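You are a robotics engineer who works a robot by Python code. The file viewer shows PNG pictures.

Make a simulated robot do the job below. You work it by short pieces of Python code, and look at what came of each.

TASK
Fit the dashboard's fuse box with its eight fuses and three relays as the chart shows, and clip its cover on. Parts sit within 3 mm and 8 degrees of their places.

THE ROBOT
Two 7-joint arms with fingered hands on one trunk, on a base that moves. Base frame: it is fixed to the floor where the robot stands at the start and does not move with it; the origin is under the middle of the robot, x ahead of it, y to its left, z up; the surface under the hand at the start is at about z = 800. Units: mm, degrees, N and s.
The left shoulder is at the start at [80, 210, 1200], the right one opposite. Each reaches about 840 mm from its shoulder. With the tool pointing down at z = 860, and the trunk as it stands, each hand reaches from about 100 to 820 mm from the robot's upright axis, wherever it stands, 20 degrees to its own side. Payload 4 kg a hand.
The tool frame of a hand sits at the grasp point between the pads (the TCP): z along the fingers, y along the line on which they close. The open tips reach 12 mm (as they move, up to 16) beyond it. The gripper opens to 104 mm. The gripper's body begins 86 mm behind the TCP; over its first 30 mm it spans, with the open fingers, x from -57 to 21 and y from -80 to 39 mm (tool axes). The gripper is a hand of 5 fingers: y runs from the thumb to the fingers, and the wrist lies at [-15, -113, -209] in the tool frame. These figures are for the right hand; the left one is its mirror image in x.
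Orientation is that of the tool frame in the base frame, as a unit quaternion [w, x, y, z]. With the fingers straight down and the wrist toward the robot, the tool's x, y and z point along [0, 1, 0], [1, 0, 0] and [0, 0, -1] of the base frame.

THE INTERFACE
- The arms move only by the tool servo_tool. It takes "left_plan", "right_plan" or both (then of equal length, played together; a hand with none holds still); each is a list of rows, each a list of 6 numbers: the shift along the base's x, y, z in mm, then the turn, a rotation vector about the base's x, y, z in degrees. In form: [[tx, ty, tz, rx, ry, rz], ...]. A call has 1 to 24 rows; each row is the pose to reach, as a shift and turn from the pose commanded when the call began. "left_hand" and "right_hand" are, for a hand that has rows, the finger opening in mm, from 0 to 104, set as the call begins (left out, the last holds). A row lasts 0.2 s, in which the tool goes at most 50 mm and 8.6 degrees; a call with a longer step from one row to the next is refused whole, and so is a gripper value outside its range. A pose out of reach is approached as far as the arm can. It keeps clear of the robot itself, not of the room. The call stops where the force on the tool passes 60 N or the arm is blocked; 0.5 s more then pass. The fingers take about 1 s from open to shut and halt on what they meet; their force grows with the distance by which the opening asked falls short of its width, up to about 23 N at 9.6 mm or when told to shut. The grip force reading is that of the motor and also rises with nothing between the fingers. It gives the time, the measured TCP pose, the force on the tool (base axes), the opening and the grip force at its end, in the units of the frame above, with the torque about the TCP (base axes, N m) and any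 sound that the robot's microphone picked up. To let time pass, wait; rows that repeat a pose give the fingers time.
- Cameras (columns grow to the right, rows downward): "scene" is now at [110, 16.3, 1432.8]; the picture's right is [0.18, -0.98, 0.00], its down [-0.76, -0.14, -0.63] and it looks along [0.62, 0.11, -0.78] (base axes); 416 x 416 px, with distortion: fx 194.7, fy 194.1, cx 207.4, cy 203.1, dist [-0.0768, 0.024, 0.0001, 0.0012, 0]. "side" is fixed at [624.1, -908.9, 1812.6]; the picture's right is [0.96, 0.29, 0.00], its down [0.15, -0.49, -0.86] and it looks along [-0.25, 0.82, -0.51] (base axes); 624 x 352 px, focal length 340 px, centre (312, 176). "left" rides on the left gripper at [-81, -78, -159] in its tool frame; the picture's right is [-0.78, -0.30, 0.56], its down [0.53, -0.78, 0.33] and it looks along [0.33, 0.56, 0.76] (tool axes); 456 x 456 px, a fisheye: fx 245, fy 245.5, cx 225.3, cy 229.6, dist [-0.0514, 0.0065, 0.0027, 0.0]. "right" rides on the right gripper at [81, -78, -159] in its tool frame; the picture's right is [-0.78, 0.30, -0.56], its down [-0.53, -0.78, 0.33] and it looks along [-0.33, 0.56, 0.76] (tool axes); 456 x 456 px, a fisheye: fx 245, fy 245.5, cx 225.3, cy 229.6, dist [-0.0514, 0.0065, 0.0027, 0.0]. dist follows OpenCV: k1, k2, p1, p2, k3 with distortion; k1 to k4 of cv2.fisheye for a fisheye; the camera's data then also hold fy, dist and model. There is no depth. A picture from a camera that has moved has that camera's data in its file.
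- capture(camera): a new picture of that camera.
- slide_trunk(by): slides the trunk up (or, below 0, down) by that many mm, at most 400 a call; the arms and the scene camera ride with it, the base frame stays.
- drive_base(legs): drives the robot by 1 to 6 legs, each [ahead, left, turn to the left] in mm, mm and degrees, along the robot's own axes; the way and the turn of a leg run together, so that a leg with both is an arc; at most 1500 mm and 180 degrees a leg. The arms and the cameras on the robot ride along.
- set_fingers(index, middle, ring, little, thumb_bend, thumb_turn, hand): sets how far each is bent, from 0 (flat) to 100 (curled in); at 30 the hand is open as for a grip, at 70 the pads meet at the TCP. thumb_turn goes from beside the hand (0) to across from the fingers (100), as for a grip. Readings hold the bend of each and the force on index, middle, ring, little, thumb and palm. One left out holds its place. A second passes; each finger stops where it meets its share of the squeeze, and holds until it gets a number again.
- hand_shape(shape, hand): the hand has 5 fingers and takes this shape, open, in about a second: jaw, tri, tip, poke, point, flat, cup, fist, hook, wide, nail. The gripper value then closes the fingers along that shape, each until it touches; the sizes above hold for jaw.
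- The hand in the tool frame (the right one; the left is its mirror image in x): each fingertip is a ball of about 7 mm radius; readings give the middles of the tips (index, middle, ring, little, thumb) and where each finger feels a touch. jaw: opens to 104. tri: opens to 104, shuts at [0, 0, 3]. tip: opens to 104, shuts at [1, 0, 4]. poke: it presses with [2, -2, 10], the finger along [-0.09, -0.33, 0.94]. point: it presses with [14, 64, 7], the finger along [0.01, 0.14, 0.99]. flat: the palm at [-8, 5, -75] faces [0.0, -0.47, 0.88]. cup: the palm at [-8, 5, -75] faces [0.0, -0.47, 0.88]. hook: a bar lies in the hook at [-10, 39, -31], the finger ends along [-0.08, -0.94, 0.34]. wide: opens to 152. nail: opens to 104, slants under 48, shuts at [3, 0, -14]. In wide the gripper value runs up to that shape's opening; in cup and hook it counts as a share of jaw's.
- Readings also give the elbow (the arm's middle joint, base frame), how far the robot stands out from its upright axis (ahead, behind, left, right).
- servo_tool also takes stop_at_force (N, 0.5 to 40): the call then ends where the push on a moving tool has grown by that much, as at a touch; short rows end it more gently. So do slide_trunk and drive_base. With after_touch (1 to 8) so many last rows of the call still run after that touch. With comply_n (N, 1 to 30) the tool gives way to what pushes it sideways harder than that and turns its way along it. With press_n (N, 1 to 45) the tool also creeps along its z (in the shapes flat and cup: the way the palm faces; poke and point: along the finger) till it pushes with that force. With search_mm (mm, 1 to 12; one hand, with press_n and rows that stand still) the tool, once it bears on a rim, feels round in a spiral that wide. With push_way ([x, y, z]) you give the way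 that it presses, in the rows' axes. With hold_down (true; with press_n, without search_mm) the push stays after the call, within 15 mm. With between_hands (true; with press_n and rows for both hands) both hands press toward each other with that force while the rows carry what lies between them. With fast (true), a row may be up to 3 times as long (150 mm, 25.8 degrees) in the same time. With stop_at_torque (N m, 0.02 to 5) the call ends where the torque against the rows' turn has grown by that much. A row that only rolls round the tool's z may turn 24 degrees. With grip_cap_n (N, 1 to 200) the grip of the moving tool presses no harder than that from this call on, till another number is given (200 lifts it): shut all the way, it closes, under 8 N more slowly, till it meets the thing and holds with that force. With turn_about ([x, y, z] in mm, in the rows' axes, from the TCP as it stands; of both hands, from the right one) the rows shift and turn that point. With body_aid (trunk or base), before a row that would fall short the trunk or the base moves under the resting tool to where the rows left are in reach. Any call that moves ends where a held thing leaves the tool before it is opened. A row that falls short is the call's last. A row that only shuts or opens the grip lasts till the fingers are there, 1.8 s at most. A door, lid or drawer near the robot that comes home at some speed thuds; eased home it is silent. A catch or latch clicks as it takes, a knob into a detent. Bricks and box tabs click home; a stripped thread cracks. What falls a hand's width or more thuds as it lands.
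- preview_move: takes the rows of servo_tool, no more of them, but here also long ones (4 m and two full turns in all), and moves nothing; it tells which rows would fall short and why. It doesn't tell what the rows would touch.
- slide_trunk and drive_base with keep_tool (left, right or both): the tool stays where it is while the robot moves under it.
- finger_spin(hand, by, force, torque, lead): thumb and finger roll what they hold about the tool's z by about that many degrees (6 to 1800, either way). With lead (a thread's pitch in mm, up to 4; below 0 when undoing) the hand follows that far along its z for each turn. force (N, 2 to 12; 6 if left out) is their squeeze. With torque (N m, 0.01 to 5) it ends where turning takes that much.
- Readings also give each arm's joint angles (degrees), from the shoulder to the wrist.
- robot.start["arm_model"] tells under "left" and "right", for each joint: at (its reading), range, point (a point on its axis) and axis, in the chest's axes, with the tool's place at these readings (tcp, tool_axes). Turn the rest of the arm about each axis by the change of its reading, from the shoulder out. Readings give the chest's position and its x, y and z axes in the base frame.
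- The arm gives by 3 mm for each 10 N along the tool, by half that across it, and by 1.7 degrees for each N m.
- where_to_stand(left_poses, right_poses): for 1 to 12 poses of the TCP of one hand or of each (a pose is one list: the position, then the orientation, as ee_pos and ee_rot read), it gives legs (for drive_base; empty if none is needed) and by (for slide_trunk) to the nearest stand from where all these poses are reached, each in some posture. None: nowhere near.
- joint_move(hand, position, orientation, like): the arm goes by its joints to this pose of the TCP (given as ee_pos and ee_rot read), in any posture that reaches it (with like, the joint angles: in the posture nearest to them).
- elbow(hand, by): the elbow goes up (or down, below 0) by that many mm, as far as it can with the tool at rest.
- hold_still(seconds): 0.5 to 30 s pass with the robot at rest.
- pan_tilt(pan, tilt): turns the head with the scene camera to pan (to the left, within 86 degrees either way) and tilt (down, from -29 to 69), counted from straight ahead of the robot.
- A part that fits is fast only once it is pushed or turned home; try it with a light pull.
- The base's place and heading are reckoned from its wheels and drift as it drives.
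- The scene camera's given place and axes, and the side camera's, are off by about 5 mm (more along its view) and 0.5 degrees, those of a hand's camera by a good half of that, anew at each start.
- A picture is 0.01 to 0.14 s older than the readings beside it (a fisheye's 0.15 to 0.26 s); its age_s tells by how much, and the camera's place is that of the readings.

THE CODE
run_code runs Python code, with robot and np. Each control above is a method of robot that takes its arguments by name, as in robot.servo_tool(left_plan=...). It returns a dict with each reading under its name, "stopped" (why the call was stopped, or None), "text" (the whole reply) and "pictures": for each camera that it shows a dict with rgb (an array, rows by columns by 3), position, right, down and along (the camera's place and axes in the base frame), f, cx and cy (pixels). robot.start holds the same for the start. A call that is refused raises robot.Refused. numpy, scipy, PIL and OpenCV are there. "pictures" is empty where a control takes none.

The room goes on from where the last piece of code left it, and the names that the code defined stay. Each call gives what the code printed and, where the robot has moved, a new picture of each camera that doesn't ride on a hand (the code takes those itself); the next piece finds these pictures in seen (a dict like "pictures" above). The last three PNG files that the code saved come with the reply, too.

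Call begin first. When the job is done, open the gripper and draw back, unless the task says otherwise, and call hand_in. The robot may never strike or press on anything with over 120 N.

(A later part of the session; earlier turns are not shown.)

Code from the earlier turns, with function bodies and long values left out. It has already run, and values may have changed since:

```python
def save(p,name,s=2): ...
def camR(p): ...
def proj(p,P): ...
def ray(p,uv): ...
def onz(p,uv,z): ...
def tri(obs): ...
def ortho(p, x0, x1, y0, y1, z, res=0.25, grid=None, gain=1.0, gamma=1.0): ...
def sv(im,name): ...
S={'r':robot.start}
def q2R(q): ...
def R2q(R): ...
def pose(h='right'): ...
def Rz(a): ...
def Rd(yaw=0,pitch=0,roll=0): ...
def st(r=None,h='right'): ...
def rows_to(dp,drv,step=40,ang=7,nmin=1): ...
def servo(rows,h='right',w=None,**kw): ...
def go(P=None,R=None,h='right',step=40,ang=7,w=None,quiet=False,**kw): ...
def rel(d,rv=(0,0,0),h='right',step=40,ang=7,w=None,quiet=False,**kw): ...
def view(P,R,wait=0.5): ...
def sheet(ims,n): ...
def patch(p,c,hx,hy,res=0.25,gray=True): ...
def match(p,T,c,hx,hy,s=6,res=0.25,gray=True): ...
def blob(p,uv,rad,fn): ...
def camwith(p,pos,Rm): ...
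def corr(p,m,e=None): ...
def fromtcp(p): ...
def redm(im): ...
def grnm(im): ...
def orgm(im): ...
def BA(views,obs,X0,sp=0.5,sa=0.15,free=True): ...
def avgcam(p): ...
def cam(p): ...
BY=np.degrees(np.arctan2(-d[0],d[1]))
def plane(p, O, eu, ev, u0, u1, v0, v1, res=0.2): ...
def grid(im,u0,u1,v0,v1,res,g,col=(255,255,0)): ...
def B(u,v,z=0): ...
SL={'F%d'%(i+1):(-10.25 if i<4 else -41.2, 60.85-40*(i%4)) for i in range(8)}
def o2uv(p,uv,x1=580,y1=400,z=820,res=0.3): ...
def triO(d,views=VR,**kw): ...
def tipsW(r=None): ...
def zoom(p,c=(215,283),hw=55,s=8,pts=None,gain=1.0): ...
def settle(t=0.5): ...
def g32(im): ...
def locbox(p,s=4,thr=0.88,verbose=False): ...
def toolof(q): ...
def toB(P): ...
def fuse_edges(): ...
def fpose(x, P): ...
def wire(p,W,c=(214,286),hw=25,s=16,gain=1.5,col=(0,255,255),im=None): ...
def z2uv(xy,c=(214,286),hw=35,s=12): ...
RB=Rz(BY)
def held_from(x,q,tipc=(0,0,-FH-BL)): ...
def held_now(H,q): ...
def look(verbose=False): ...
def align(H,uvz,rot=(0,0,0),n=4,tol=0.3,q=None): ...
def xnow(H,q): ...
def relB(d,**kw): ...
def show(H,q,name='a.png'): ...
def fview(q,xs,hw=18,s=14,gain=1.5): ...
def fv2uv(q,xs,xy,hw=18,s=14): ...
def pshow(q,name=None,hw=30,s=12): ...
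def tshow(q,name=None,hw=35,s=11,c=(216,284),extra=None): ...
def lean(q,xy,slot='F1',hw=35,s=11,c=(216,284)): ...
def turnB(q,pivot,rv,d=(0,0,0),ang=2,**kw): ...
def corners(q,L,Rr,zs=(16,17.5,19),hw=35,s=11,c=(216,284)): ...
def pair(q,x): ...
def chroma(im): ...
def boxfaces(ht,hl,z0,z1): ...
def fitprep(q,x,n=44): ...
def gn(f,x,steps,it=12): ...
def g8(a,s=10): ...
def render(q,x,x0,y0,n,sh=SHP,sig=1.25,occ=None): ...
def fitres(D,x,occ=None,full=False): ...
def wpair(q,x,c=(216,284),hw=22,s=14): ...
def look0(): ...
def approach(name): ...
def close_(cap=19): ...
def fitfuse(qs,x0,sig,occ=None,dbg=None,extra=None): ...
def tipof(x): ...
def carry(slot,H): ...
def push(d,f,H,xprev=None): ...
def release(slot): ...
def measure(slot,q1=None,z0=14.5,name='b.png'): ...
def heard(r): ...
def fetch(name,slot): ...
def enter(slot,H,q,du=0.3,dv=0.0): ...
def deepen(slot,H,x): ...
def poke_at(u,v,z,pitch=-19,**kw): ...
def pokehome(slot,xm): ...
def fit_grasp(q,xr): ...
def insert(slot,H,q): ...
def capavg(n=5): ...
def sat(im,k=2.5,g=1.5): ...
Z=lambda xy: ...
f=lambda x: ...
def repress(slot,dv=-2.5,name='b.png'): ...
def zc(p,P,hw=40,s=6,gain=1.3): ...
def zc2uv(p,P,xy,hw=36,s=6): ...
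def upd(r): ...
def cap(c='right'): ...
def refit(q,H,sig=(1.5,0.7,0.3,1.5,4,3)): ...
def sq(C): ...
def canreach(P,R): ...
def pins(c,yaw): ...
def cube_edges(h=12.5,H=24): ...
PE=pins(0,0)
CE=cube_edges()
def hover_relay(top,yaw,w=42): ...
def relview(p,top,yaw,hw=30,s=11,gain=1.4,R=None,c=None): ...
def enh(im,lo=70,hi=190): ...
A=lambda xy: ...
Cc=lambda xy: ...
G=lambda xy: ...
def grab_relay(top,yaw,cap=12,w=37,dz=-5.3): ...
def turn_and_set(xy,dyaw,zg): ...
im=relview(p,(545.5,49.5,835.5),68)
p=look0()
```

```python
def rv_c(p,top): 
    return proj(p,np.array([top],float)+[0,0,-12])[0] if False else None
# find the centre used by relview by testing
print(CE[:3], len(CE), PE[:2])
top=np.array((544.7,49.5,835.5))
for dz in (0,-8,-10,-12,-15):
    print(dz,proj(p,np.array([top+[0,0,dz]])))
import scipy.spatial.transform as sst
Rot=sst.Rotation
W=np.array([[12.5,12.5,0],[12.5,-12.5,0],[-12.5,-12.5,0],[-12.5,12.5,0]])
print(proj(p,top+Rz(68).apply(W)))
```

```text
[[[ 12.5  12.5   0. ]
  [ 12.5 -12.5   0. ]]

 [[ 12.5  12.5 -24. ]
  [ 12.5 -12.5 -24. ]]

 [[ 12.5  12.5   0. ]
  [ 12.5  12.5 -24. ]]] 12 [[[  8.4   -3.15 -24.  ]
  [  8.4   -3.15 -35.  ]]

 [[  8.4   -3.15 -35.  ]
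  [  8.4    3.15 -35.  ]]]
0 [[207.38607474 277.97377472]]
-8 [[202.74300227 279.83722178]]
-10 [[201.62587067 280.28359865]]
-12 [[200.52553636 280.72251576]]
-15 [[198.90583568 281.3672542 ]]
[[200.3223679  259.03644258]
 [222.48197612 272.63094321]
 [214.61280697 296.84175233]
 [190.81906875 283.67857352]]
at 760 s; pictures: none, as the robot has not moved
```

```python
import cv2
from scipy.optimize import least_squares
from scipy.ndimage import map_coordinates, gaussian_filter
def cube_vis(p,top,R,a=12.5,h=24.0):
    C=np.array(p['position'])
    cl=R.inv().apply(C-top)
    faces={'t':cl[2]>0,'b':cl[2]<-h,'+x':cl[0]>a,'-x':cl[0]<-a,'+y':cl[1]>a,'-y':cl[1]<-a}
    E=[]
    for z,f in ((0,'t'),(-h,'b')):
        for sx,fx in ((a,'+x'),(-a,'-x')):
            E.append(((sx,-a,z),(sx,a,z),f,fx))
        for sy,fy in ((a,'+y'),(-a,'-y')):
            E.append(((-a,sy,z),(a,sy,z),f,fy))
    for sx,fx in ((a,'+x'),(-a,'-x')):
        for sy,fy in ((a,'+y'),(-a,'-y')):
            E.append(((sx,sy,0),(sx,sy,-h),fx,fy))
    return [(np.array(e[0],float),np.array(e[1],float),e[2]+e[3]) for e in E if faces[e[2]] or faces[e[3]]]
def efit(p,top,R,dof='xyw',mask=None,skip=(),rng=(2.5,1.5,1.0),a=12.5,h=24.0,ret=False,prior=None):
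    img=np.asarray(p['rgb'],float)
    G=[gaussian_filter(img[...,k],0.5) for k in range(3)]
    top=np.array(top,float); x=np.zeros(7)
    idx=[{'x':0,'y':1,'z':2,'r':3,'p':4,'w':5,'s':6}[c] for c in dof]
    def Wp(x,L): return top+x[:3]+(Rot.from_rotvec(np.radians(x[3:6]))*R).apply(L*(1+x[6]/100))
    E=[e for e in cube_vis(p,top,R,a,h) if e[2] not in skip]
    for rg in rng:
        Ls=[];Ns=[];Ts=[];Ws=[];nm=[]
        for A,Bq,name in E:
            for t in np.linspace(0.15,0.85,11):
                L=A+(Bq-A)*t
                uv=proj(p,Wp(x,np.array([L,L+(Bq-A)*0.02])))
                if mask is not None and mask(uv[0]): continue
                d=uv[1]-uv[0]; d/=np.linalg.norm(d); n=np.array([-d[1],d[0]])
                s=np.arange(-rg-1,rg+1.01,0.1)
                prof=0
                vals=np.zeros((3,len(s)))
                for o in (-0.7,0,0.7):
                    pts=uv[0]+s[:,None]*n+o*d
                    vals+=np.array([map_coordinates(g,[pts[:,1],pts[:,0]],order=3,mode='nearest') if False else map_coordinates(g,[pts[:,1],pts[:,0]],order=1) for g in G])/3
                g=np.linalg.norm(vals[:,10:]-vals[:,:-10],axis=0); sc=s[5:-5]
                k=np.argmax(g)
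                if k in (0,len(g)-1) or g[k]<4: continue
                m=g>0.75*g[k]; 
                lo=k
                while lo>0 and m[lo-1]: lo-=1
                hi=k
                while hi<len(g)-1 and m[hi+1]: hi+=1
                off=np.sum(sc[lo:hi+1]*(g[lo:hi+1]-0.75*g[k]+1e-6))/np.sum(g[lo:hi+1]-0.75*g[k]+1e-6)
                Ls.append(L);Ns.append(n);Ts.append(uv[0]+off*n);Ws.append(min(1,g[k]/20));nm.append(name)
        Ls,Ns,Ts,Ws=map(np.array,(Ls,Ns,Ts,Ws))
        def res(y):
            xx=x.copy(); xx[idx]=y
            r=np.sum((proj(p,Wp(xx,Ls))-Ts)*Ns,1)*Ws
            if prior is not None: r=np.r_[r,xx*np.array(prior)]
            return r
        o=least_squares(res,x[idx],loss='soft_l1',f_scale=0.3); x[idx]=o.x
    r=np.sum((proj(p,Wp(x,Ls))-Ts)*Ns,1)
    nm=np.array(nm)
    print('dx',x.round(2),'rms',np.sqrt(np.mean(r**2)).round(2),{n:(int((nm==n).sum()),round(float(r[nm==n].mean()),2)) for n in dict.fromkeys(nm.tolist())})
    Rn=Rot.from_rotvec(np.radians(x[3:6]))*R
    global EPTS; EPTS=Ts
    return top+x[:3],Rn
def rshow(p,top,R,hw=30,s=11,gain=1.4,pins=True,pts=True,extra=None):
    c=np.round(proj(p,np.array([top+R.apply([0,0,-15])]))[0]).astype(int)
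    img=np.asarray(p['rgb'],np.float32)
    M=np.array([[1/s,0,c[0]-hw],[0,1/s,c[1]-hw]],np.float32)
    z=cv2.warpAffine(img,M,(2*hw*s,2*hw*s),flags=cv2.INTER_CUBIC|cv2.WARP_INVERSE_MAP)
    z=np.clip(z*gain,0,255).astype(np.uint8); z2=z.copy()
    f=lambda uv:tuple(np.round((uv-(c-hw))*s).astype(int).tolist())
    for A,Bq,_ in cube_vis(p,top,R):
        uv=proj(p,top+R.apply(np.array([A,Bq]))); cv2.line(z2,f(uv[0]),f(uv[1]),(0,255,255),1)
    if pins:
        for e in PE:
            uv=proj(p,top+R.apply(e)); cv2.line(z2,f(uv[0]),f(uv[1]),(255,255,0),1)
    if pts:
        for t in EPTS: cv2.circle(z2,f(t),2,(255,0,0),-1)
    if extra is not None:
        for e in extra:
            uv=proj(p,np.array(e)); cv2.line(z2,f(uv[0]),f(uv[1]),(255,0,255),1)
    print('origin',c-hw,'scale',s)
    return np.hstack([z,z2])
mk=lambda uv: np.hypot(uv[0]-208,uv[1]-305)<13
t1,R1=efit(p,top+[0.3,1.3,0],Rz(68),mask=mk)
print(t1,R1.as_euler('zyx',degrees=True))
sv(rshow(p,t1,R1),'a.png')
t2,R2=efit(p,t1,R1,dof='xyws',mask=mk)
```

```text
dx [-1.6   0.87  0.    0.    0.   -2.86  0.  ] rms 0.37 {'t+x': (11, -0.18), 't-x': (10, 0.1), 't+y': (10, 0.29), 't-y': (10, -0.43), 'b-x': (11, 0.43), 'b+y': (11, 0.19), '+x+y': (11, -0.03), '-x+y': (11, -0.05)}
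[543.40220276  51.67285181 835.5       ] [65.13548316  0.         -0.        ]
origin [168 249] scale 11
dx [ 0.16 -0.05  0.    0.    0.   -0.26  1.49] rms 0.31 {'t+x': (11, 0.01), 't-x': (10, -0.07), 't+y': (10, 0.27), 't-y': (10, -0.11), 'b-x': (11, 0.13), 'b+y': (11, 0.06), '+x+y': (11, 0.09), '-x+y': (11, -0.07)}
at 760 s; pictures: a.png
```

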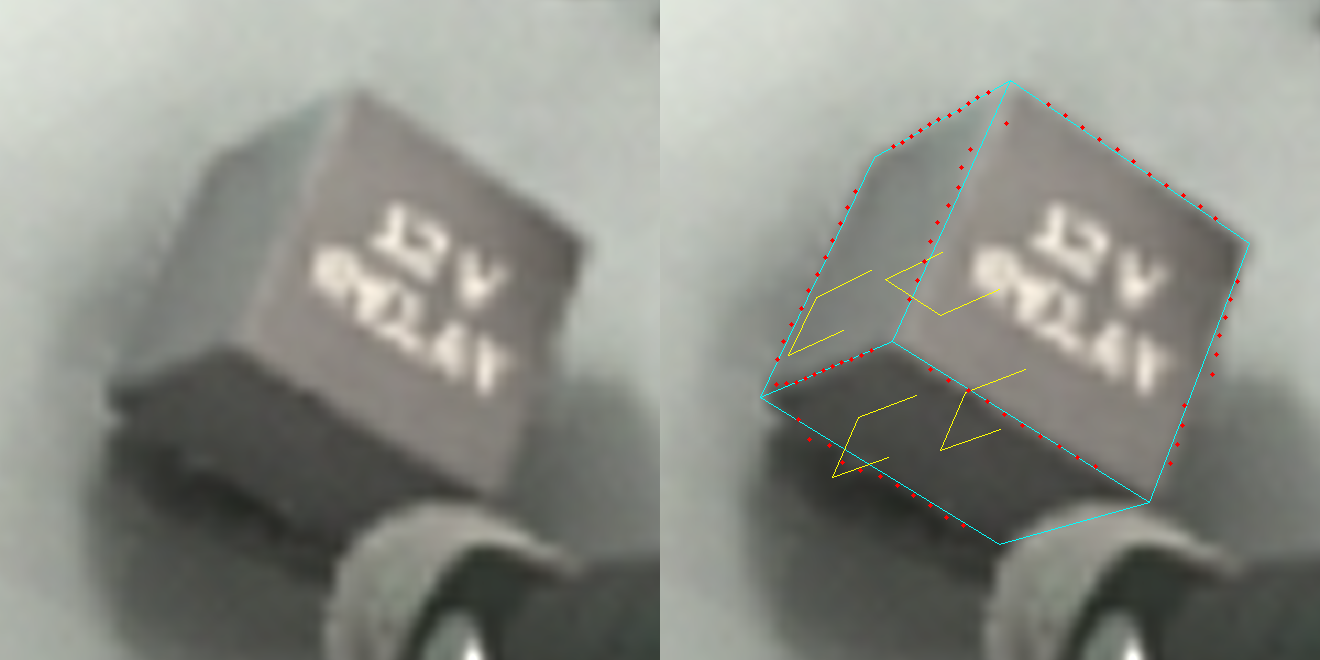

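```python
grab_relay((543.5,51.7,835.5),65.2)
st()
p=look0()
mk2=lambda uv: np.hypot(uv[0]-210,uv[1]-303)<14
t1,R1=efit(p,np.array([543.5,51.7,835.5]),Rz(65.2),mask=mk2)
print(t1,R1.as_euler('zyx',degrees=True))
sv(rshow(p,t1,R1,hw=40,s=9),'a.png')
print(S['r']['right_fingertips'])
```

```text
err [ 0.3  1.2 -0.3] [-0.14, -0.19, -0.16]
err [-0.3  0.2 -0.1] [0.11, 0.34, -0.05]
t 764.7 pos [543.3  51.7 829.4] ypr [67.9 -2.7 -0.5] F [0.3, 0.0, -0.1] w 37.4 ff 0.0 stop None 
dx [ 0.99 -0.13  0.    0.    0.    0.7   0.  ] rms 0.54 {'t+x': (7, -0.23), 't-x': (11, 0.08), 't+y': (7, -0.71), 't-y': (11, -0.36), 'b-x': (2, 1.02), 'b+y': (11, 0.54), '+x+y': (10, 0.22), '-x+y': (11, -0.04), '-x-y': (8, -0.28)}
[544.49207383  51.56759456 835.5       ] [65.89998639  0.         -0.        ]
origin [175 236] scale 9
[[8.5, 24.5, 4.0], [-8.6, 24.6, 4.3], [-25.1, -7.4, -55.1], [-35.9, -7.8, -61.0], [-0.5, -26.5, 2.9]]
at 765 s; pictures: scene, side, a.png
```

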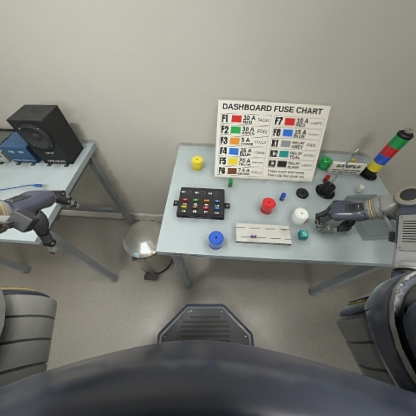

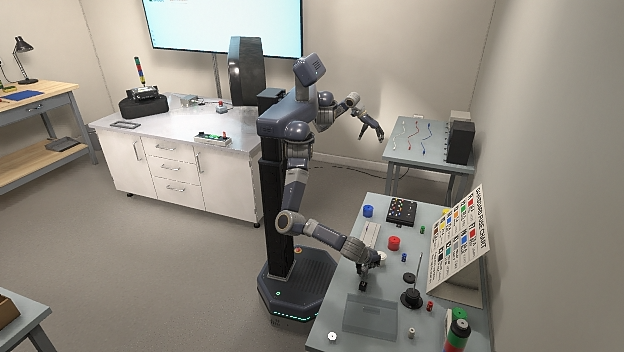

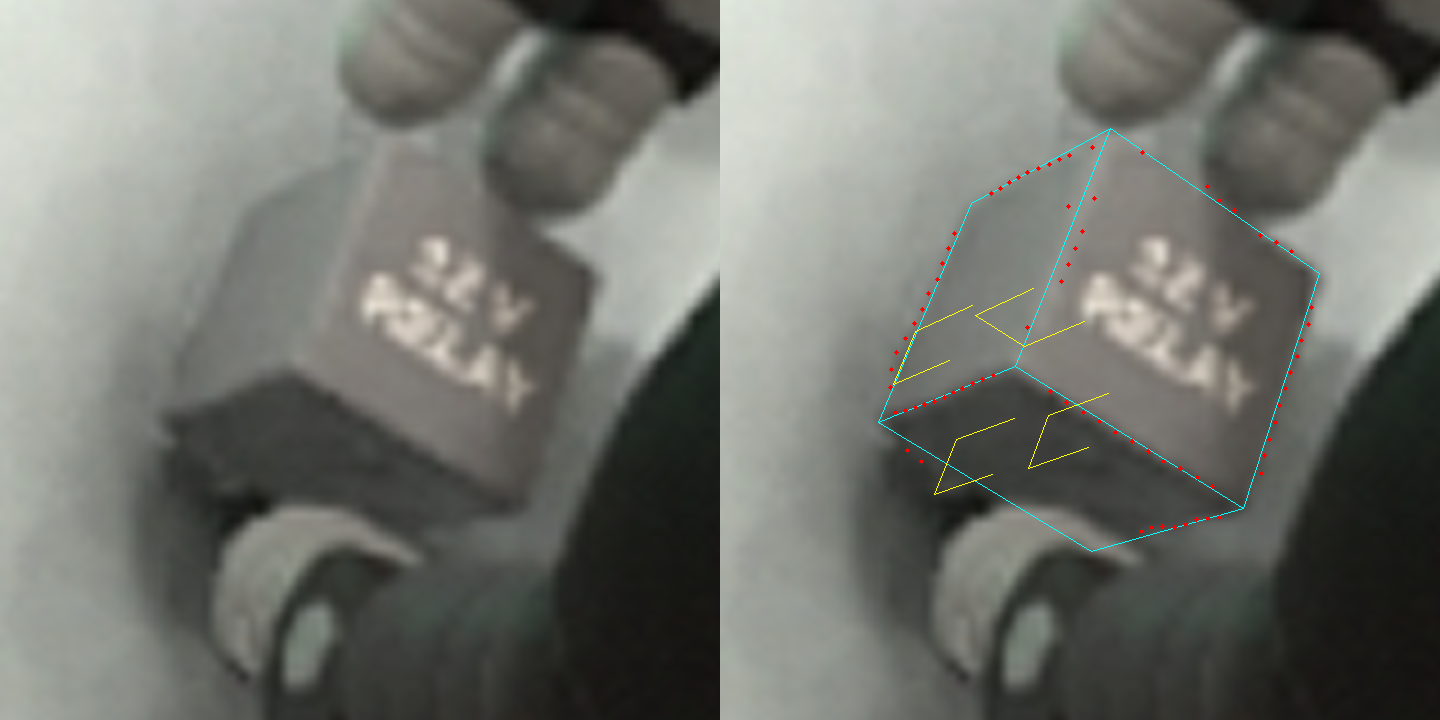

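```python
r=servo([[0]*6]*4,w=0,grip_cap_n=12); st()
r=servo([[0]*6]*3,w=0,grip_cap_n=20); st()
print(S['r']['right_fingertips'],S['r']['right_finger forces'])
pa=look0()
mk3=lambda uv: np.hypot(uv[0]-210,uv[1]-298)<14 or np.hypot(uv[0]-232,uv[1]-258)<9
t1,R1=efit(pa,np.array([544.3,51.6,835.5]),Rz(67),mask=mk3,skip=('t+y',),a=12.7)
print(t1,R1.as_euler('zyx',degrees=True))
sv(rshow(pa,t1,R1,hw=40,s=9),'a.png')
T,Rt=toolof(pa)
Hg=(Rt.inv().apply(t1-T),Rt.inv()*R1); print(Hg[0])
rel([0,0,40],step=6)
pb=look0()
T,Rt=toolof(pb)
t2,R2=efit(pb,T+Rt.apply(Hg[0]),Rt*Hg[1],dof='xyzrpw',mask=mk3,skip=('t+y',),a=12.7,prior=[0.3,0.3,0.3,0.1,0.1,0.1,0])
print(t2,R2.as_euler('zyx',degrees=True))
sv(rshow(pb,t2,R2,hw=40,s=9),'b.png')
```

```text
t 767.1 pos [543.3  51.7 829.3] ypr [67.9 -2.7 -0.5] F [-0.3, 0.0, 1.1] w 22.7 ff 11.8 stop None ["right joints allow a turn about the tool's z of: [180.0, -100.0]"]
t 767.9 pos [543.3  51.7 829.3] ypr [68.  -2.7 -0.5] F [-0.2, -0.3, -0.6] w 19.4 ff 20.0 stop None ["right joints allow a turn about the tool's z of: [180.0, -100.0]"]
[[8.4, 16.3, 3.3], [-7.7, 15.4, 3.9], [-25.7, -4.9, -64.6], [-37.0, -5.3, -70.2], [0.3, -20.2, 2.2]] [8.8, 10.2, 0.0, 0.1, 18.9, 0.1]
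dx [-0.13 -1.07  0.    0.    0.   -2.53  0.  ] rms 0.44 {'t+x': (2, -0.16), 't-x': (10, -0.07), 't-y': (11, -0.25), 'b-x': (2, 0.31), 'b+y': (11, 0.29), '+x+y': (8, 0.14), '-x+y': (11, -0.07)}
[544.16813964  50.52623491 835.5       ] [64.47188537  0.         -0.        ]
origin [175 237] scale 9
[-0.82729655  0.27483283 -5.13504253]
t 770.2 pos [544.1  50.4 869.6] ypr [68.  -2.7 -0.5] F [0.0, 0.6, -0.2] w 19.0 ff 20.3 stop None ["right joints allow a turn about the tool's z of: [160.0, -100.0]"]
dx [ 0.25 -0.05  0.04  0.09  1.35 -0.17  0.  ] rms 0.32 {'t+x': (2, 0.15), 't-x': (9, -0.1), 't-y': (11, -0.03), 'b-x': (3, 0.04), 'b+y': (11, 0.01), '+x+y': (10, 0.04), '-x+y': (11, -0.11)}
[544.4608887   49.90296667 874.64979324] [6.42720855e+01 1.40193661e+00 4.19190046e-02]
origin [175 237] scale 9
at 771 s; pictures: scene, side, a.png, b.png
```

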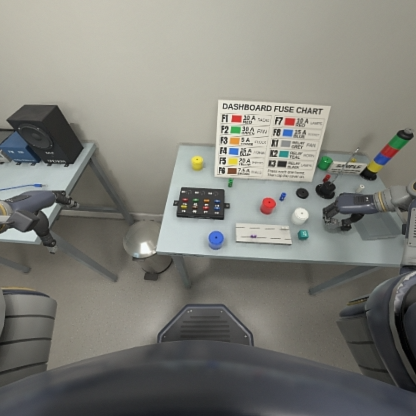

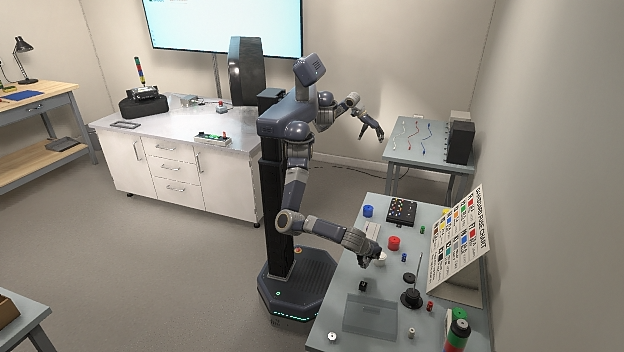

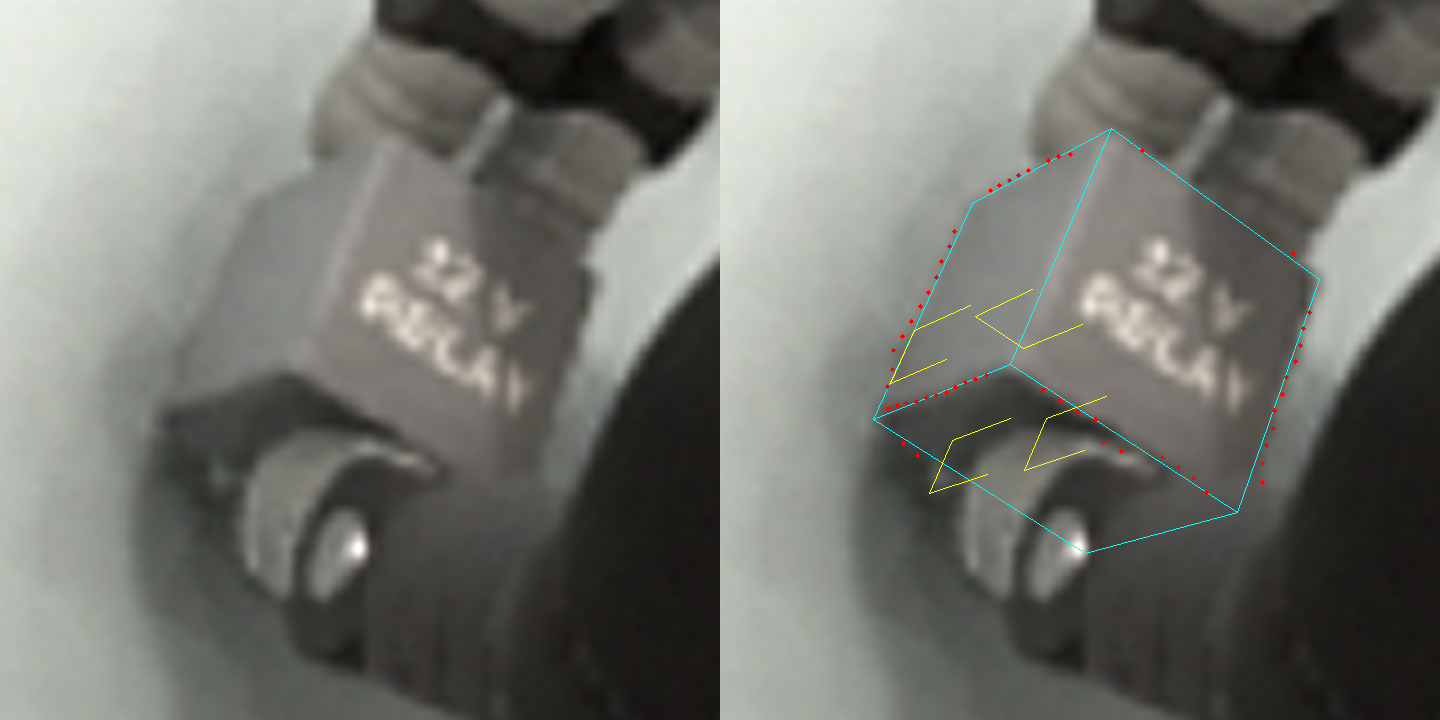

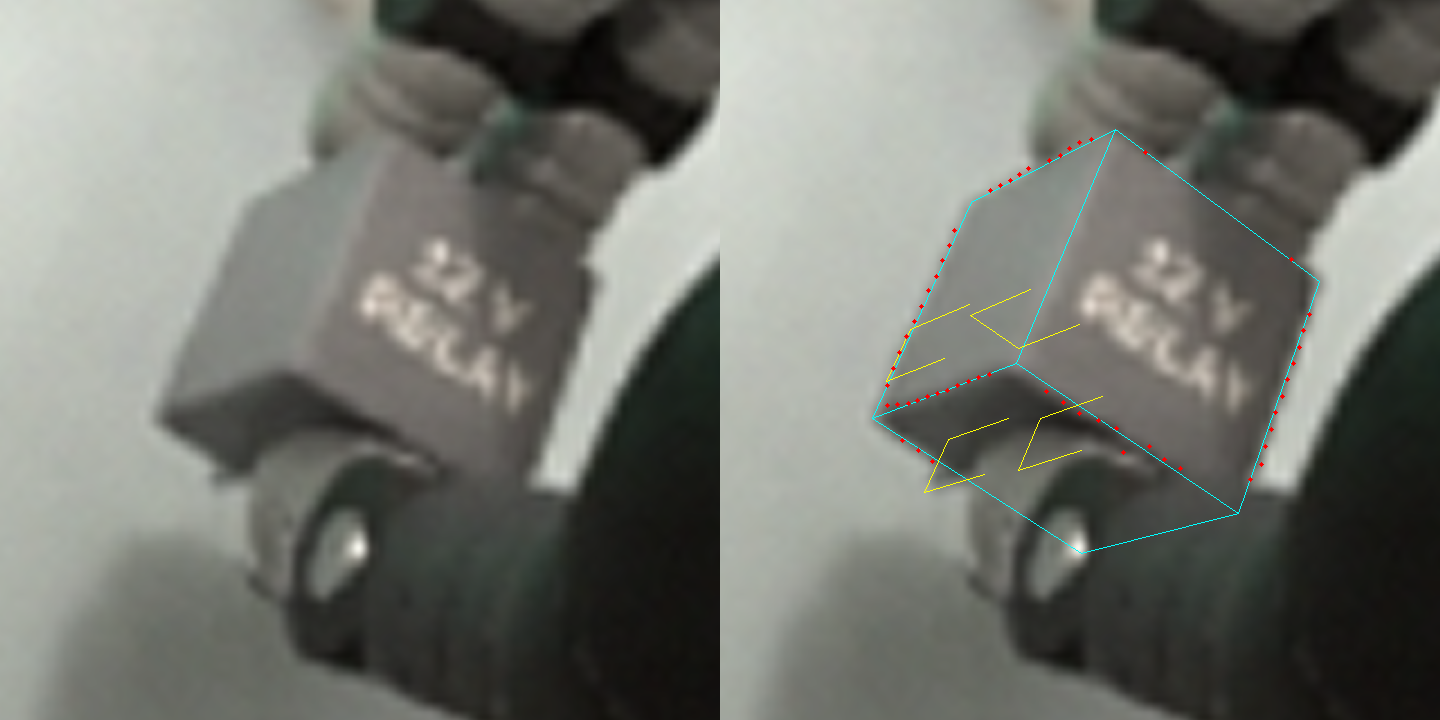

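```python
T,Rt=toolof(pa)
Hg=(Rt.inv().apply(np.array([544.3,50.8,835.5])-T),Rt.inv()*Rz(65.0))
rel([0,0,50],step=15,quiet=True)
Rw=RB*Hg[1].inv()
print(Rw.as_euler('zyx',degrees=True), (Rw*Rd(BY,-3).inv()).as_rotvec(degrees=True))
Pk=B(*SL['K1'],35+50)-Rw.apply(Hg[0]); print(Pk)
go([560,250,925],Rd(30,-3),step=30,quiet=True)
go(Pk+[0,0,10],Rw,step=30)
print(S['r']['right_elbow'],S['r']['right_joint angles'])
q=look(True)
sv(zoom(q,(228,228),228,2),'b.png')
print(held_now(Hg,q))
```

```text
[-89.13248091   2.70813346 179.52914   ] [-0.41790433  0.30234637  2.93148626]
[701.21451262 544.43710713 911.41652417]
t 776.7 pos [703.3 545.1 921.5] ypr [-0.6 -2.8 -0.6] F [0.6, 0.0, -0.5] w 18.3 ff 19.7 stop None ["right joints allow a turn about the tool's z of: [80.0, -130.0]"]
[459.8, 275.9, 1024.7] [-4.7, 57.1, -56.8, 74.4, 12.2, -87.7, 58.2]
labels 11 e [-0.35  0.78  0.04  0.02  0.01 -0.07] rms 0.05
(array([34.96667498, 54.75429652, 95.05063413]), array([-0.18616144, -0.07266429,  0.24002941]))
at 777 s; pictures: scene, side, b.png
```

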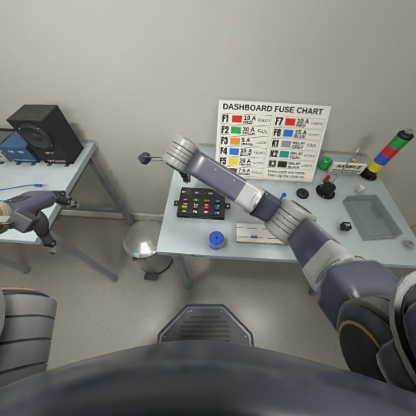

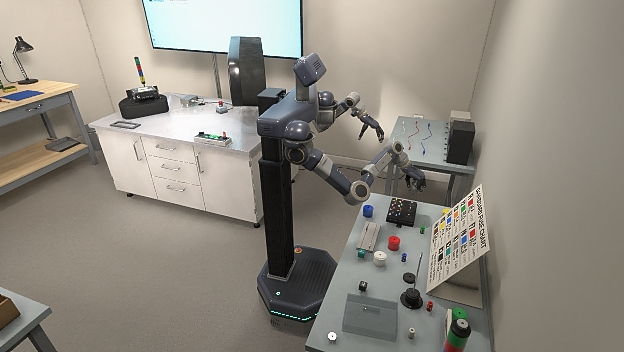

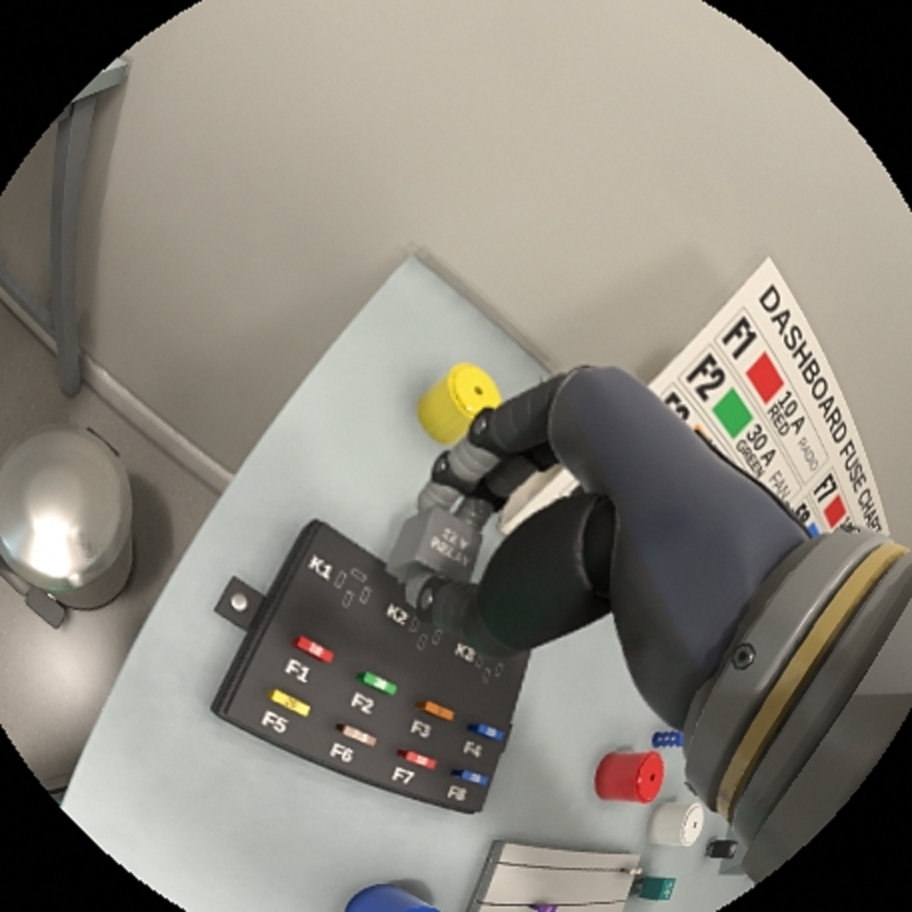

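```python
q=align(Hg,(*SL['K1'],60),n=1)
q=align(Hg,(*SL['K1'],42),n=3)
q=look(True)
T,Rt=toolof(q)
def sock(name):
    u,v=SL[name]; E=[]
    for (du,dv,ax) in ((8.4,0,'v'),(0,8.4,'u'),(0,-8.4,'u'),(-7.8,0,'u')):
        if ax=='v': E.append([B(u+du,v+dv-3.2,0),B(u+du,v+dv+3.2,0)])
        else: E.append([B(u+du-3.2,v+dv,0),B(u+du+3.2,v+dv,0)])
    return E
t2,R2=efit(q,T+Rt.apply(Hg[0]),Rt*Hg[1],dof='xyrpw',mask=mk3,a=12.7,prior=[0.1,0.1,0.3,0.1,0.1,0.1,0])
print(toB(t2),(RB.inv()*R2).as_rotvec(degrees=True))
sv(rshow(q,t2,R2,hw=36,s=12,gain=1.8,extra=sock('K1')),'b.png')
print(S['r']['right_fingertips'],S['r']['right_finger forces'])
```

```text
tip [34.87 54.45 94.95] rot [-0.2 -0.1  0.2] n 11 F [-0.08, 0.09, -0.09]
 tip [35.48 51.8  60.31] rot [-0.2 -0.1  0.2] n 9 F [0.18, 0.04, -0.26]
 tip [35.48 51.83 60.27] rot [-0.2 -0.1  0.2] n 9 F [0.1, 0.09, -0.03]
 tip [33.37 51.81 41.4 ] rot [-0.2 -0.   0.2] n 9 F [-0.15, -0.21, 0.08]
 tip [34.24 53.59 42.2 ] rot [-0.2 -0.1  0.2] n 9 F [0.17, 0.21, -0.39]
 tip [34.19 53.64 42.16] rot [-0.2 -0.1  0.2] n 9 F [-0.33, 0.04, -0.29]
labels 9 e [-0.32  0.9  -0.    0.05  0.   -0.02] rms 0.03
dx [-0.27 -0.02  0.    0.54  0.7   2.04  0.  ] rms 0.41 {'t+x': (2, 0.36), 't-x': (9, -0.21), 't+y': (11, 0.24), 't-y': (11, -0.4), 'b-x': (3, -0.23), 'b+y': (11, 0.32), '+x+y': (11, 0.03), '-x+y': (9, 0.11), '-x-y': (1, -1.08)}
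[33.91761614 53.60742058 42.16352709] [0.28678209 0.66860585 2.25283887]
origin [179 241] scale 12
[[8.9, 15.9, 3.9], [-9.5, 16.1, 4.6], [-24.7, -5.6, -65.6], [-37.4, -5.7, -71.4], [0.1, -18.4, 3.3]] [9.3, 9.2, 0.0, 0.0, 18.5, 0.1]
at 785 s; pictures: scene, side, b.png
```

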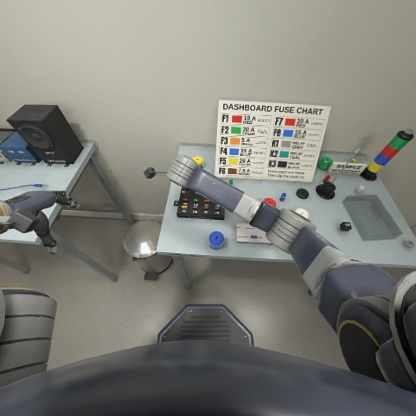

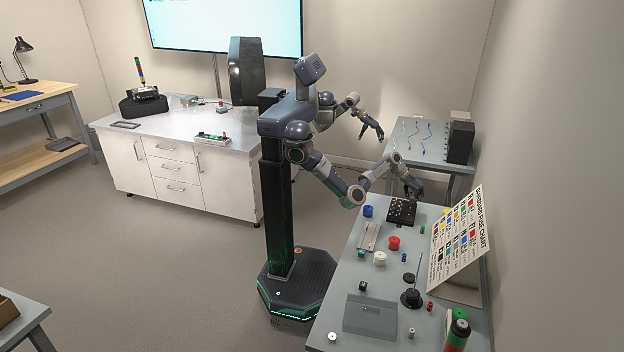

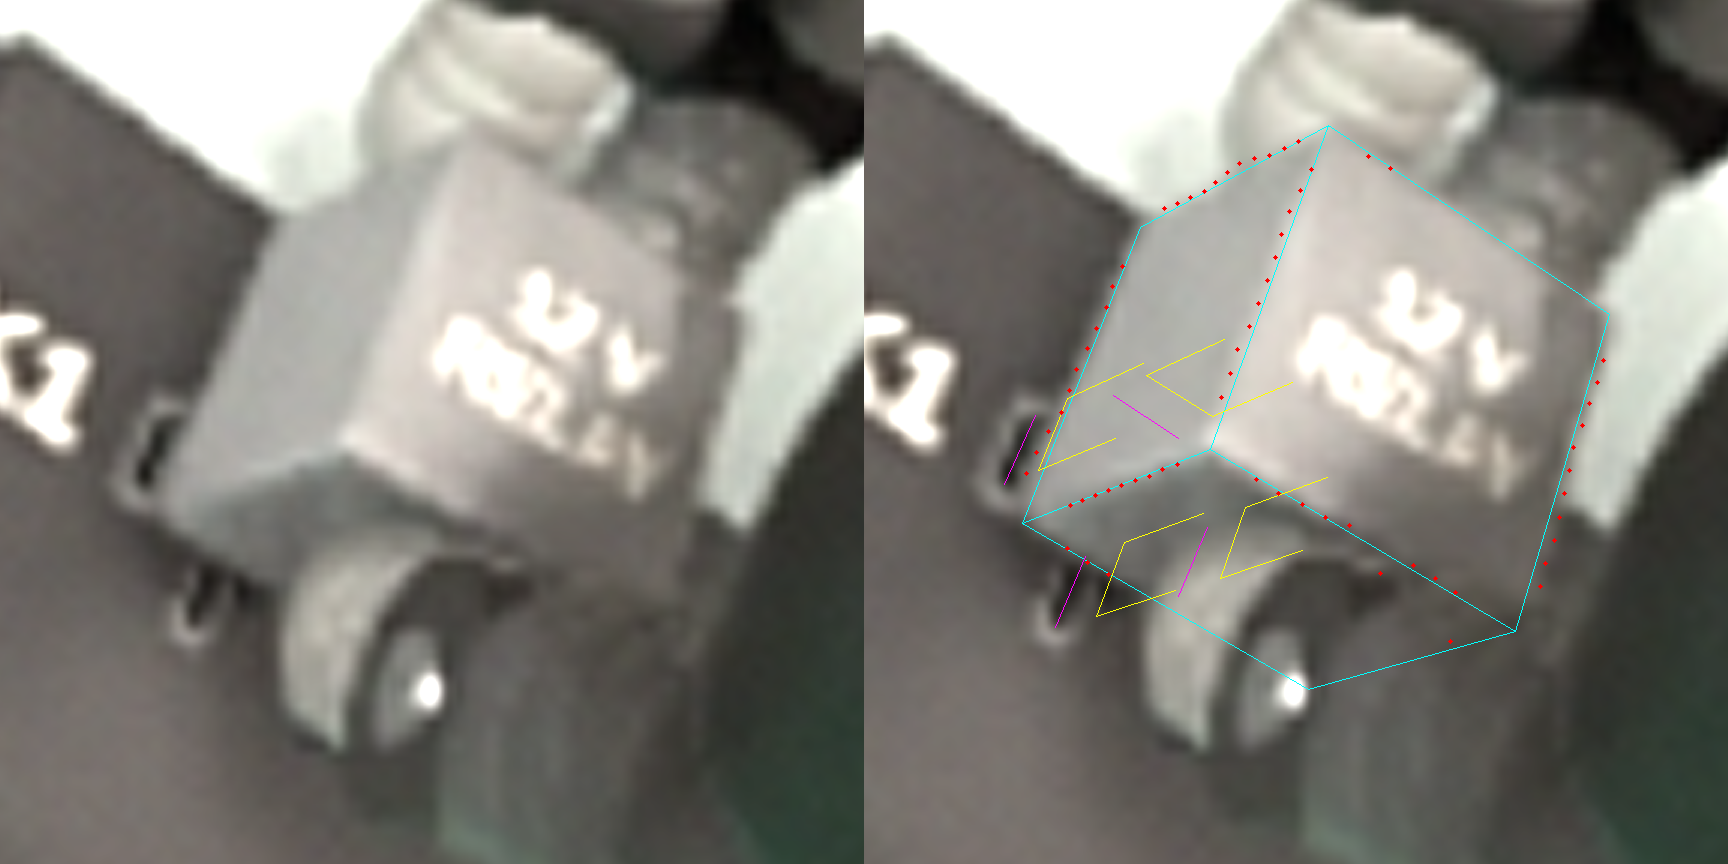

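```python
def Hfrom(q,top,R):
    T,Rt=toolof(q); return (Rt.inv().apply(top-T),Rt.inv()*R)
Hg=Hfrom(q,t2,RB*Rot.from_rotvec(np.radians([0.1,0.3,2.4])))
q=align(Hg,(*SL['K1'],38),n=4,tol=0.3)
def rmeas(H,name,mask=mk3,skip=(),gain=1.6,dof='xyrpw',fn='b.png',a=12.7):
    q=look()
    T,Rt=toolof(q)
    t2,R2=efit(q,T+Rt.apply(H[0]),Rt*H[1],dof=dof,mask=mask,a=a,skip=skip,prior=[0.1,0.1,0.3,0.1,0.1,0.1,0])
    print('H says',[v.round(2) for v in held_now(H,q)],'fit',toB(t2).round(2),(RB.inv()*R2).as_rotvec(degrees=True).round(2))
    sv(rshow(q,t2,R2,hw=36,s=12,gain=gain,extra=sock(name)),fn)
    return q,t2,R2
q,t2,R2=rmeas(Hg,'K1')
```

```text
tip [33.92 53.61 42.17] rot [0.1 0.3 2.4] n 9 F [-0.05, -0.07, -0.49]
 tip [34.12 52.27 38.06] rot [ 0.  -0.  -0.5] n 9 F [0.15, 0.27, -0.45]
 tip [34.01 53.25 37.43] rot [ 0.  -0.  -0.5] n 9 F [-0.35, 0.12, -0.22]
dx [-0.11 -0.    0.    0.14 -0.15 -0.74  0.  ] rms 0.36 {'t+x': (3, 0.27), 't-x': (7, -0.29), 't+y': (11, 0.15), 't-y': (11, -0.48), 'b-x': (3, -0.16), 'b+y': (11, 0.11), '+x+y': (10, -0.1), '-x+y': (10, 0.04)}
H says [array([34.  , 53.2 , 37.39]), array([ 0.03, -0.03, -0.46])] fit [33.89 53.19 37.39] [ 0.17 -0.17 -1.2 ]
origin [179 241] scale 12
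at 788 s; pictures: scene, side, b.png
```

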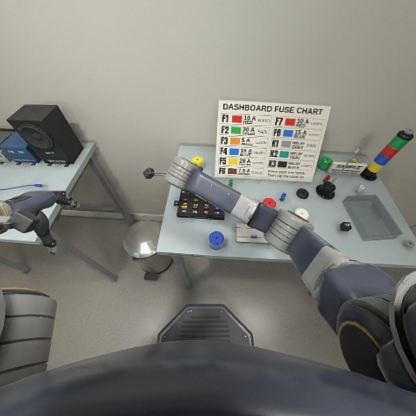

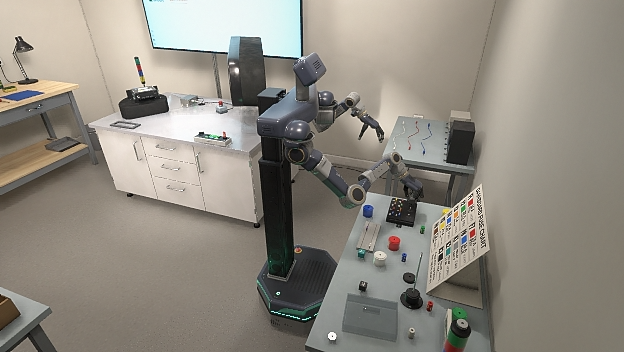

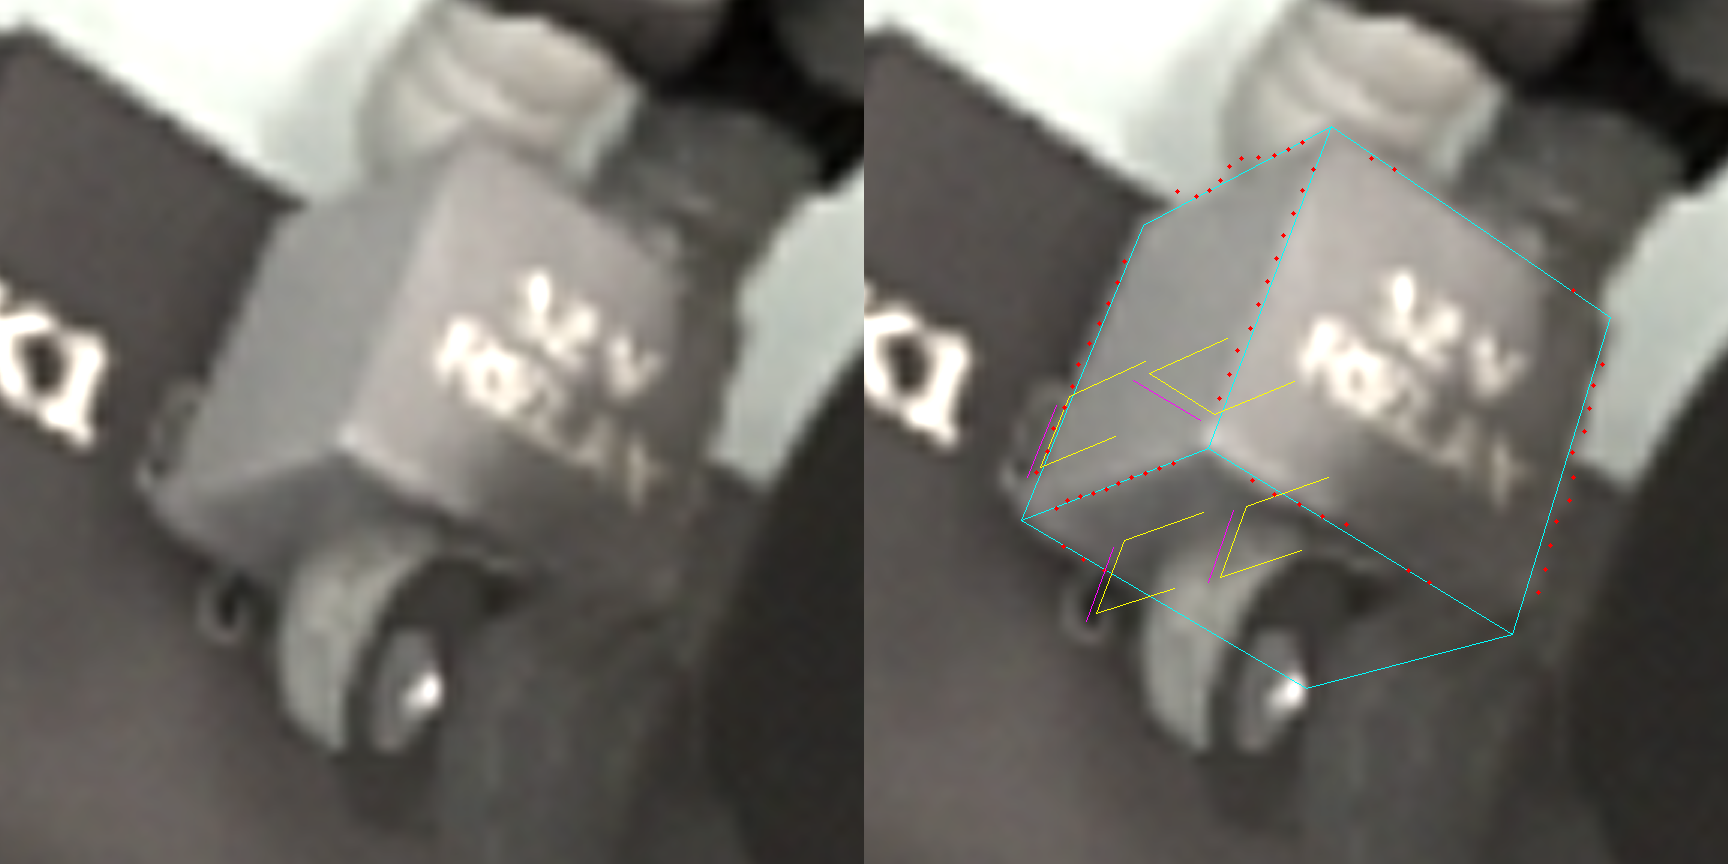

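```python
turnB(q,t2,(0,0,0.7),(0,0,0)) if False else None
rel([0,0,0],rv=(0,0,0.7),quiet=True)
q=look(); print([v.round(2) for v in held_now(Hg,q)])
r=relB([0,0,-7],step=0.5,stop_at_force=3)
q,t2,R2=rmeas(Hg,'K1')
print(S['r']['right_mean force'])
```

```text
[array([33.88, 53.15, 37.7 ]), array([-0.16, -0.04,  0.38])]
t 792.8 pos [702.7 543.4 856.7] ypr [-2.6 -2.9 -0.9] F [0.6, 0.9, -0.1] w 18.2 ff 20.3 stop stopped in row 14 (right hand): the force on the tool changed by as much as was asked; the commanded pose now lies on the row's line, as far along as the tool got ["right joints allow a turn about the tool's z of: [70.0, -120.0]", "stopped in row 14 (right hand): the force on the tool changed by as much as was asked; the commanded pose now lies on the row's line, as far along as the tool got"]
dx [-0.49 -0.02  0.    0.59 -0.49 -1.06  0.  ] rms 0.53 {'t+x': (3, -0.01), 't-x': (7, 0.01), 't+y': (11, 0.13), 't-y': (11, -0.65), 'b-x': (3, -0.34), 'b+y': (11, 0.34), '+x+y': (10, -0.17), '-x+y': (11, 0.16)}
H says [array([34.52, 52.25, 31.85]), array([-0.13,  0.07,  0.37])] fit [34.04 52.2  31.85] [ 0.5  -0.37 -0.69]
origin [179 241] scale 12
[0.57, -0.47, -0.01]
at 793 s; pictures: scene, side, b.png
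```

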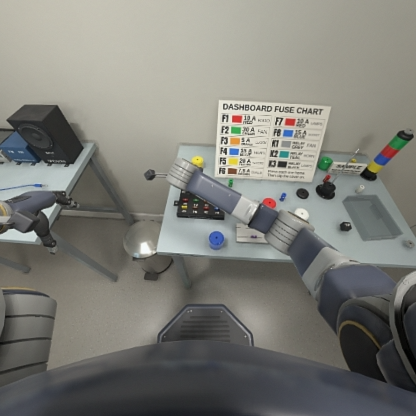

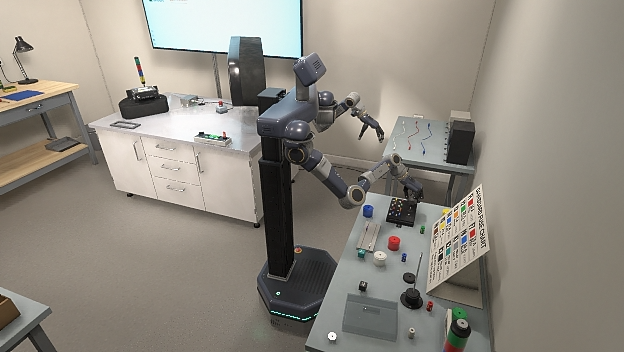

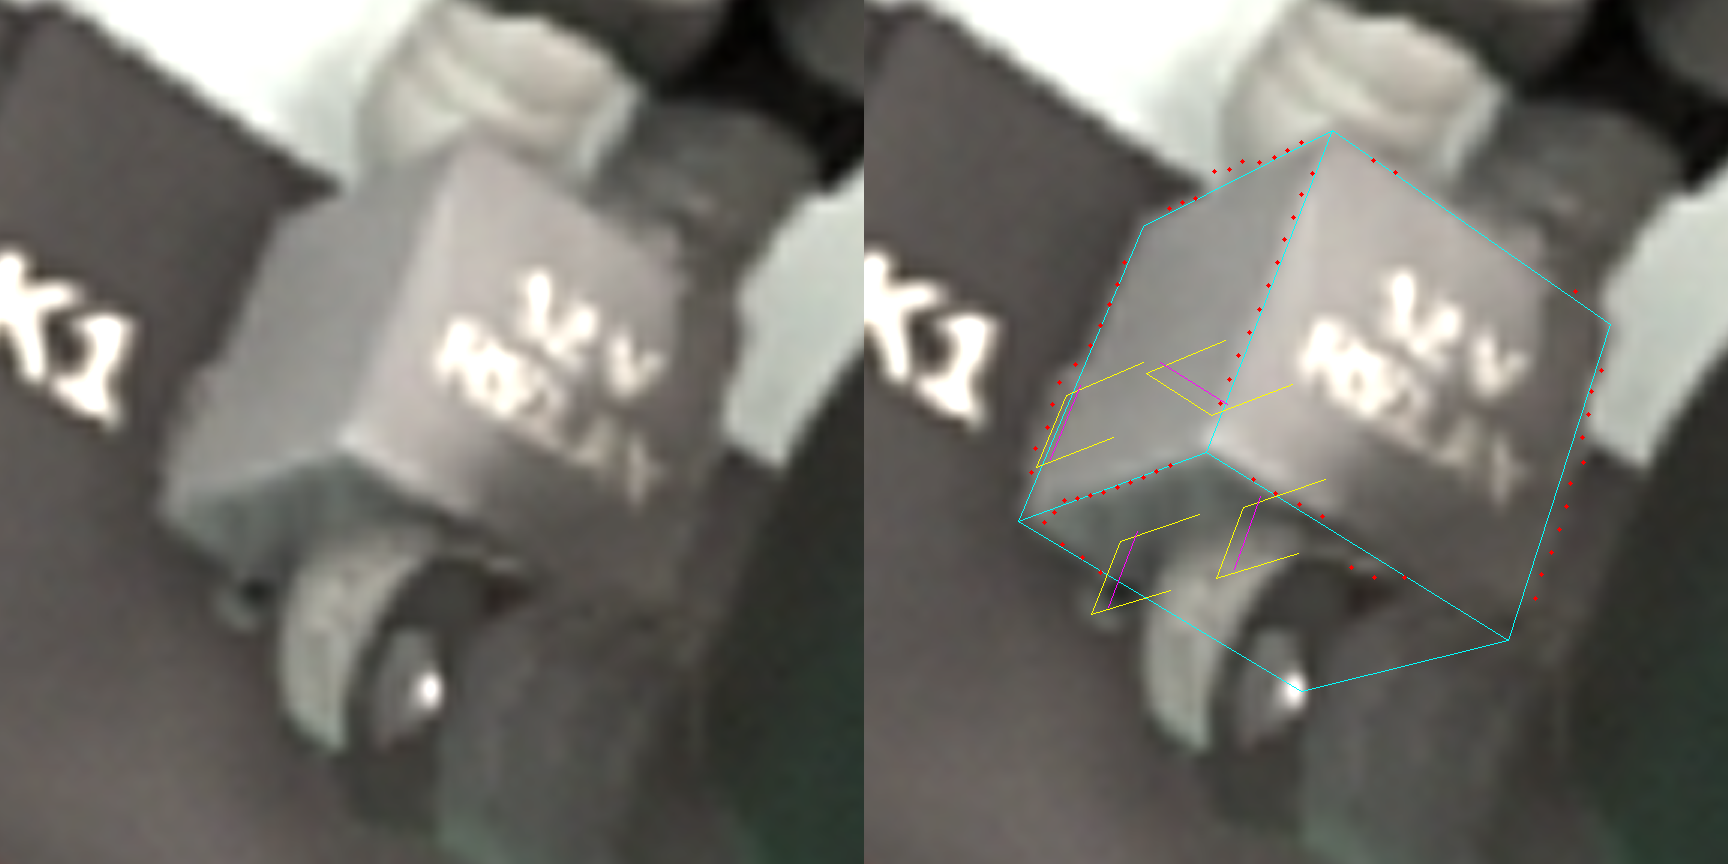

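```python
def pushlog(H,dz=-1.5,n=8,fmax=16,zmin=23.0):
    for i in range(n):
        r=relB([0,0,dz],step=0.5,quiet=True)
        r=settle() or S['r']
        q=look(); a,b=held_now(H,q); F=np.array(S['r']['right_mean force'])
        print(a.round(2),b.round(1),'F',RB.inv().apply(F).round(1),'w',S['r']['right_gripper_width'])
        if F[2]>fmax or a[2]<zmin: break
    return q
q=pushlog(Hg,n=5,fmax=13)
q,t2,R2=rmeas(Hg,'K1',dof='xyzrpw')
```

```text
[34.5  52.7  31.75] [-0.2 -0.   0.4] F [ 0.4 -1.1  1. ] w 18.0
[34.35 52.51 31.18] [-0.1 -0.1  0.4] F [ 0.6 -0.6  3.2] w 17.7
[34.21 52.87 30.47] [-0.  -0.1  0.3] F [ 1.2 -1.   4.7] w 17.7
[34.42 53.01 29.59] [-0.1 -0.1  0.5] F [ 0.1 -1.3  6.5] w 18.7
[34.53 53.03 29.15] [-0.  -0.1  0.5] F [-0.5 -1.5  8.3] w 18.8
dx [-1.32  1.14  2.07 -1.93  0.3  -1.08  0.  ] rms 0.4 {'t+x': (3, 0.4), 't-x': (7, -0.41), 't+y': (11, 0.11), 't-y': (11, -0.46), 'b-x': (2, -0.72), 'b+y': (11, 0.05), '+x+y': (9, -0.05), '-x+y': (11, 0.01)}
H says [array([34.53, 53.03, 29.15]), array([-0.02, -0.13,  0.45])] fit [33.14 54.09 31.22] [-1.97  0.04 -0.62]
origin [179 241] scale 12
at 803 s; pictures: scene, side, b.png
```

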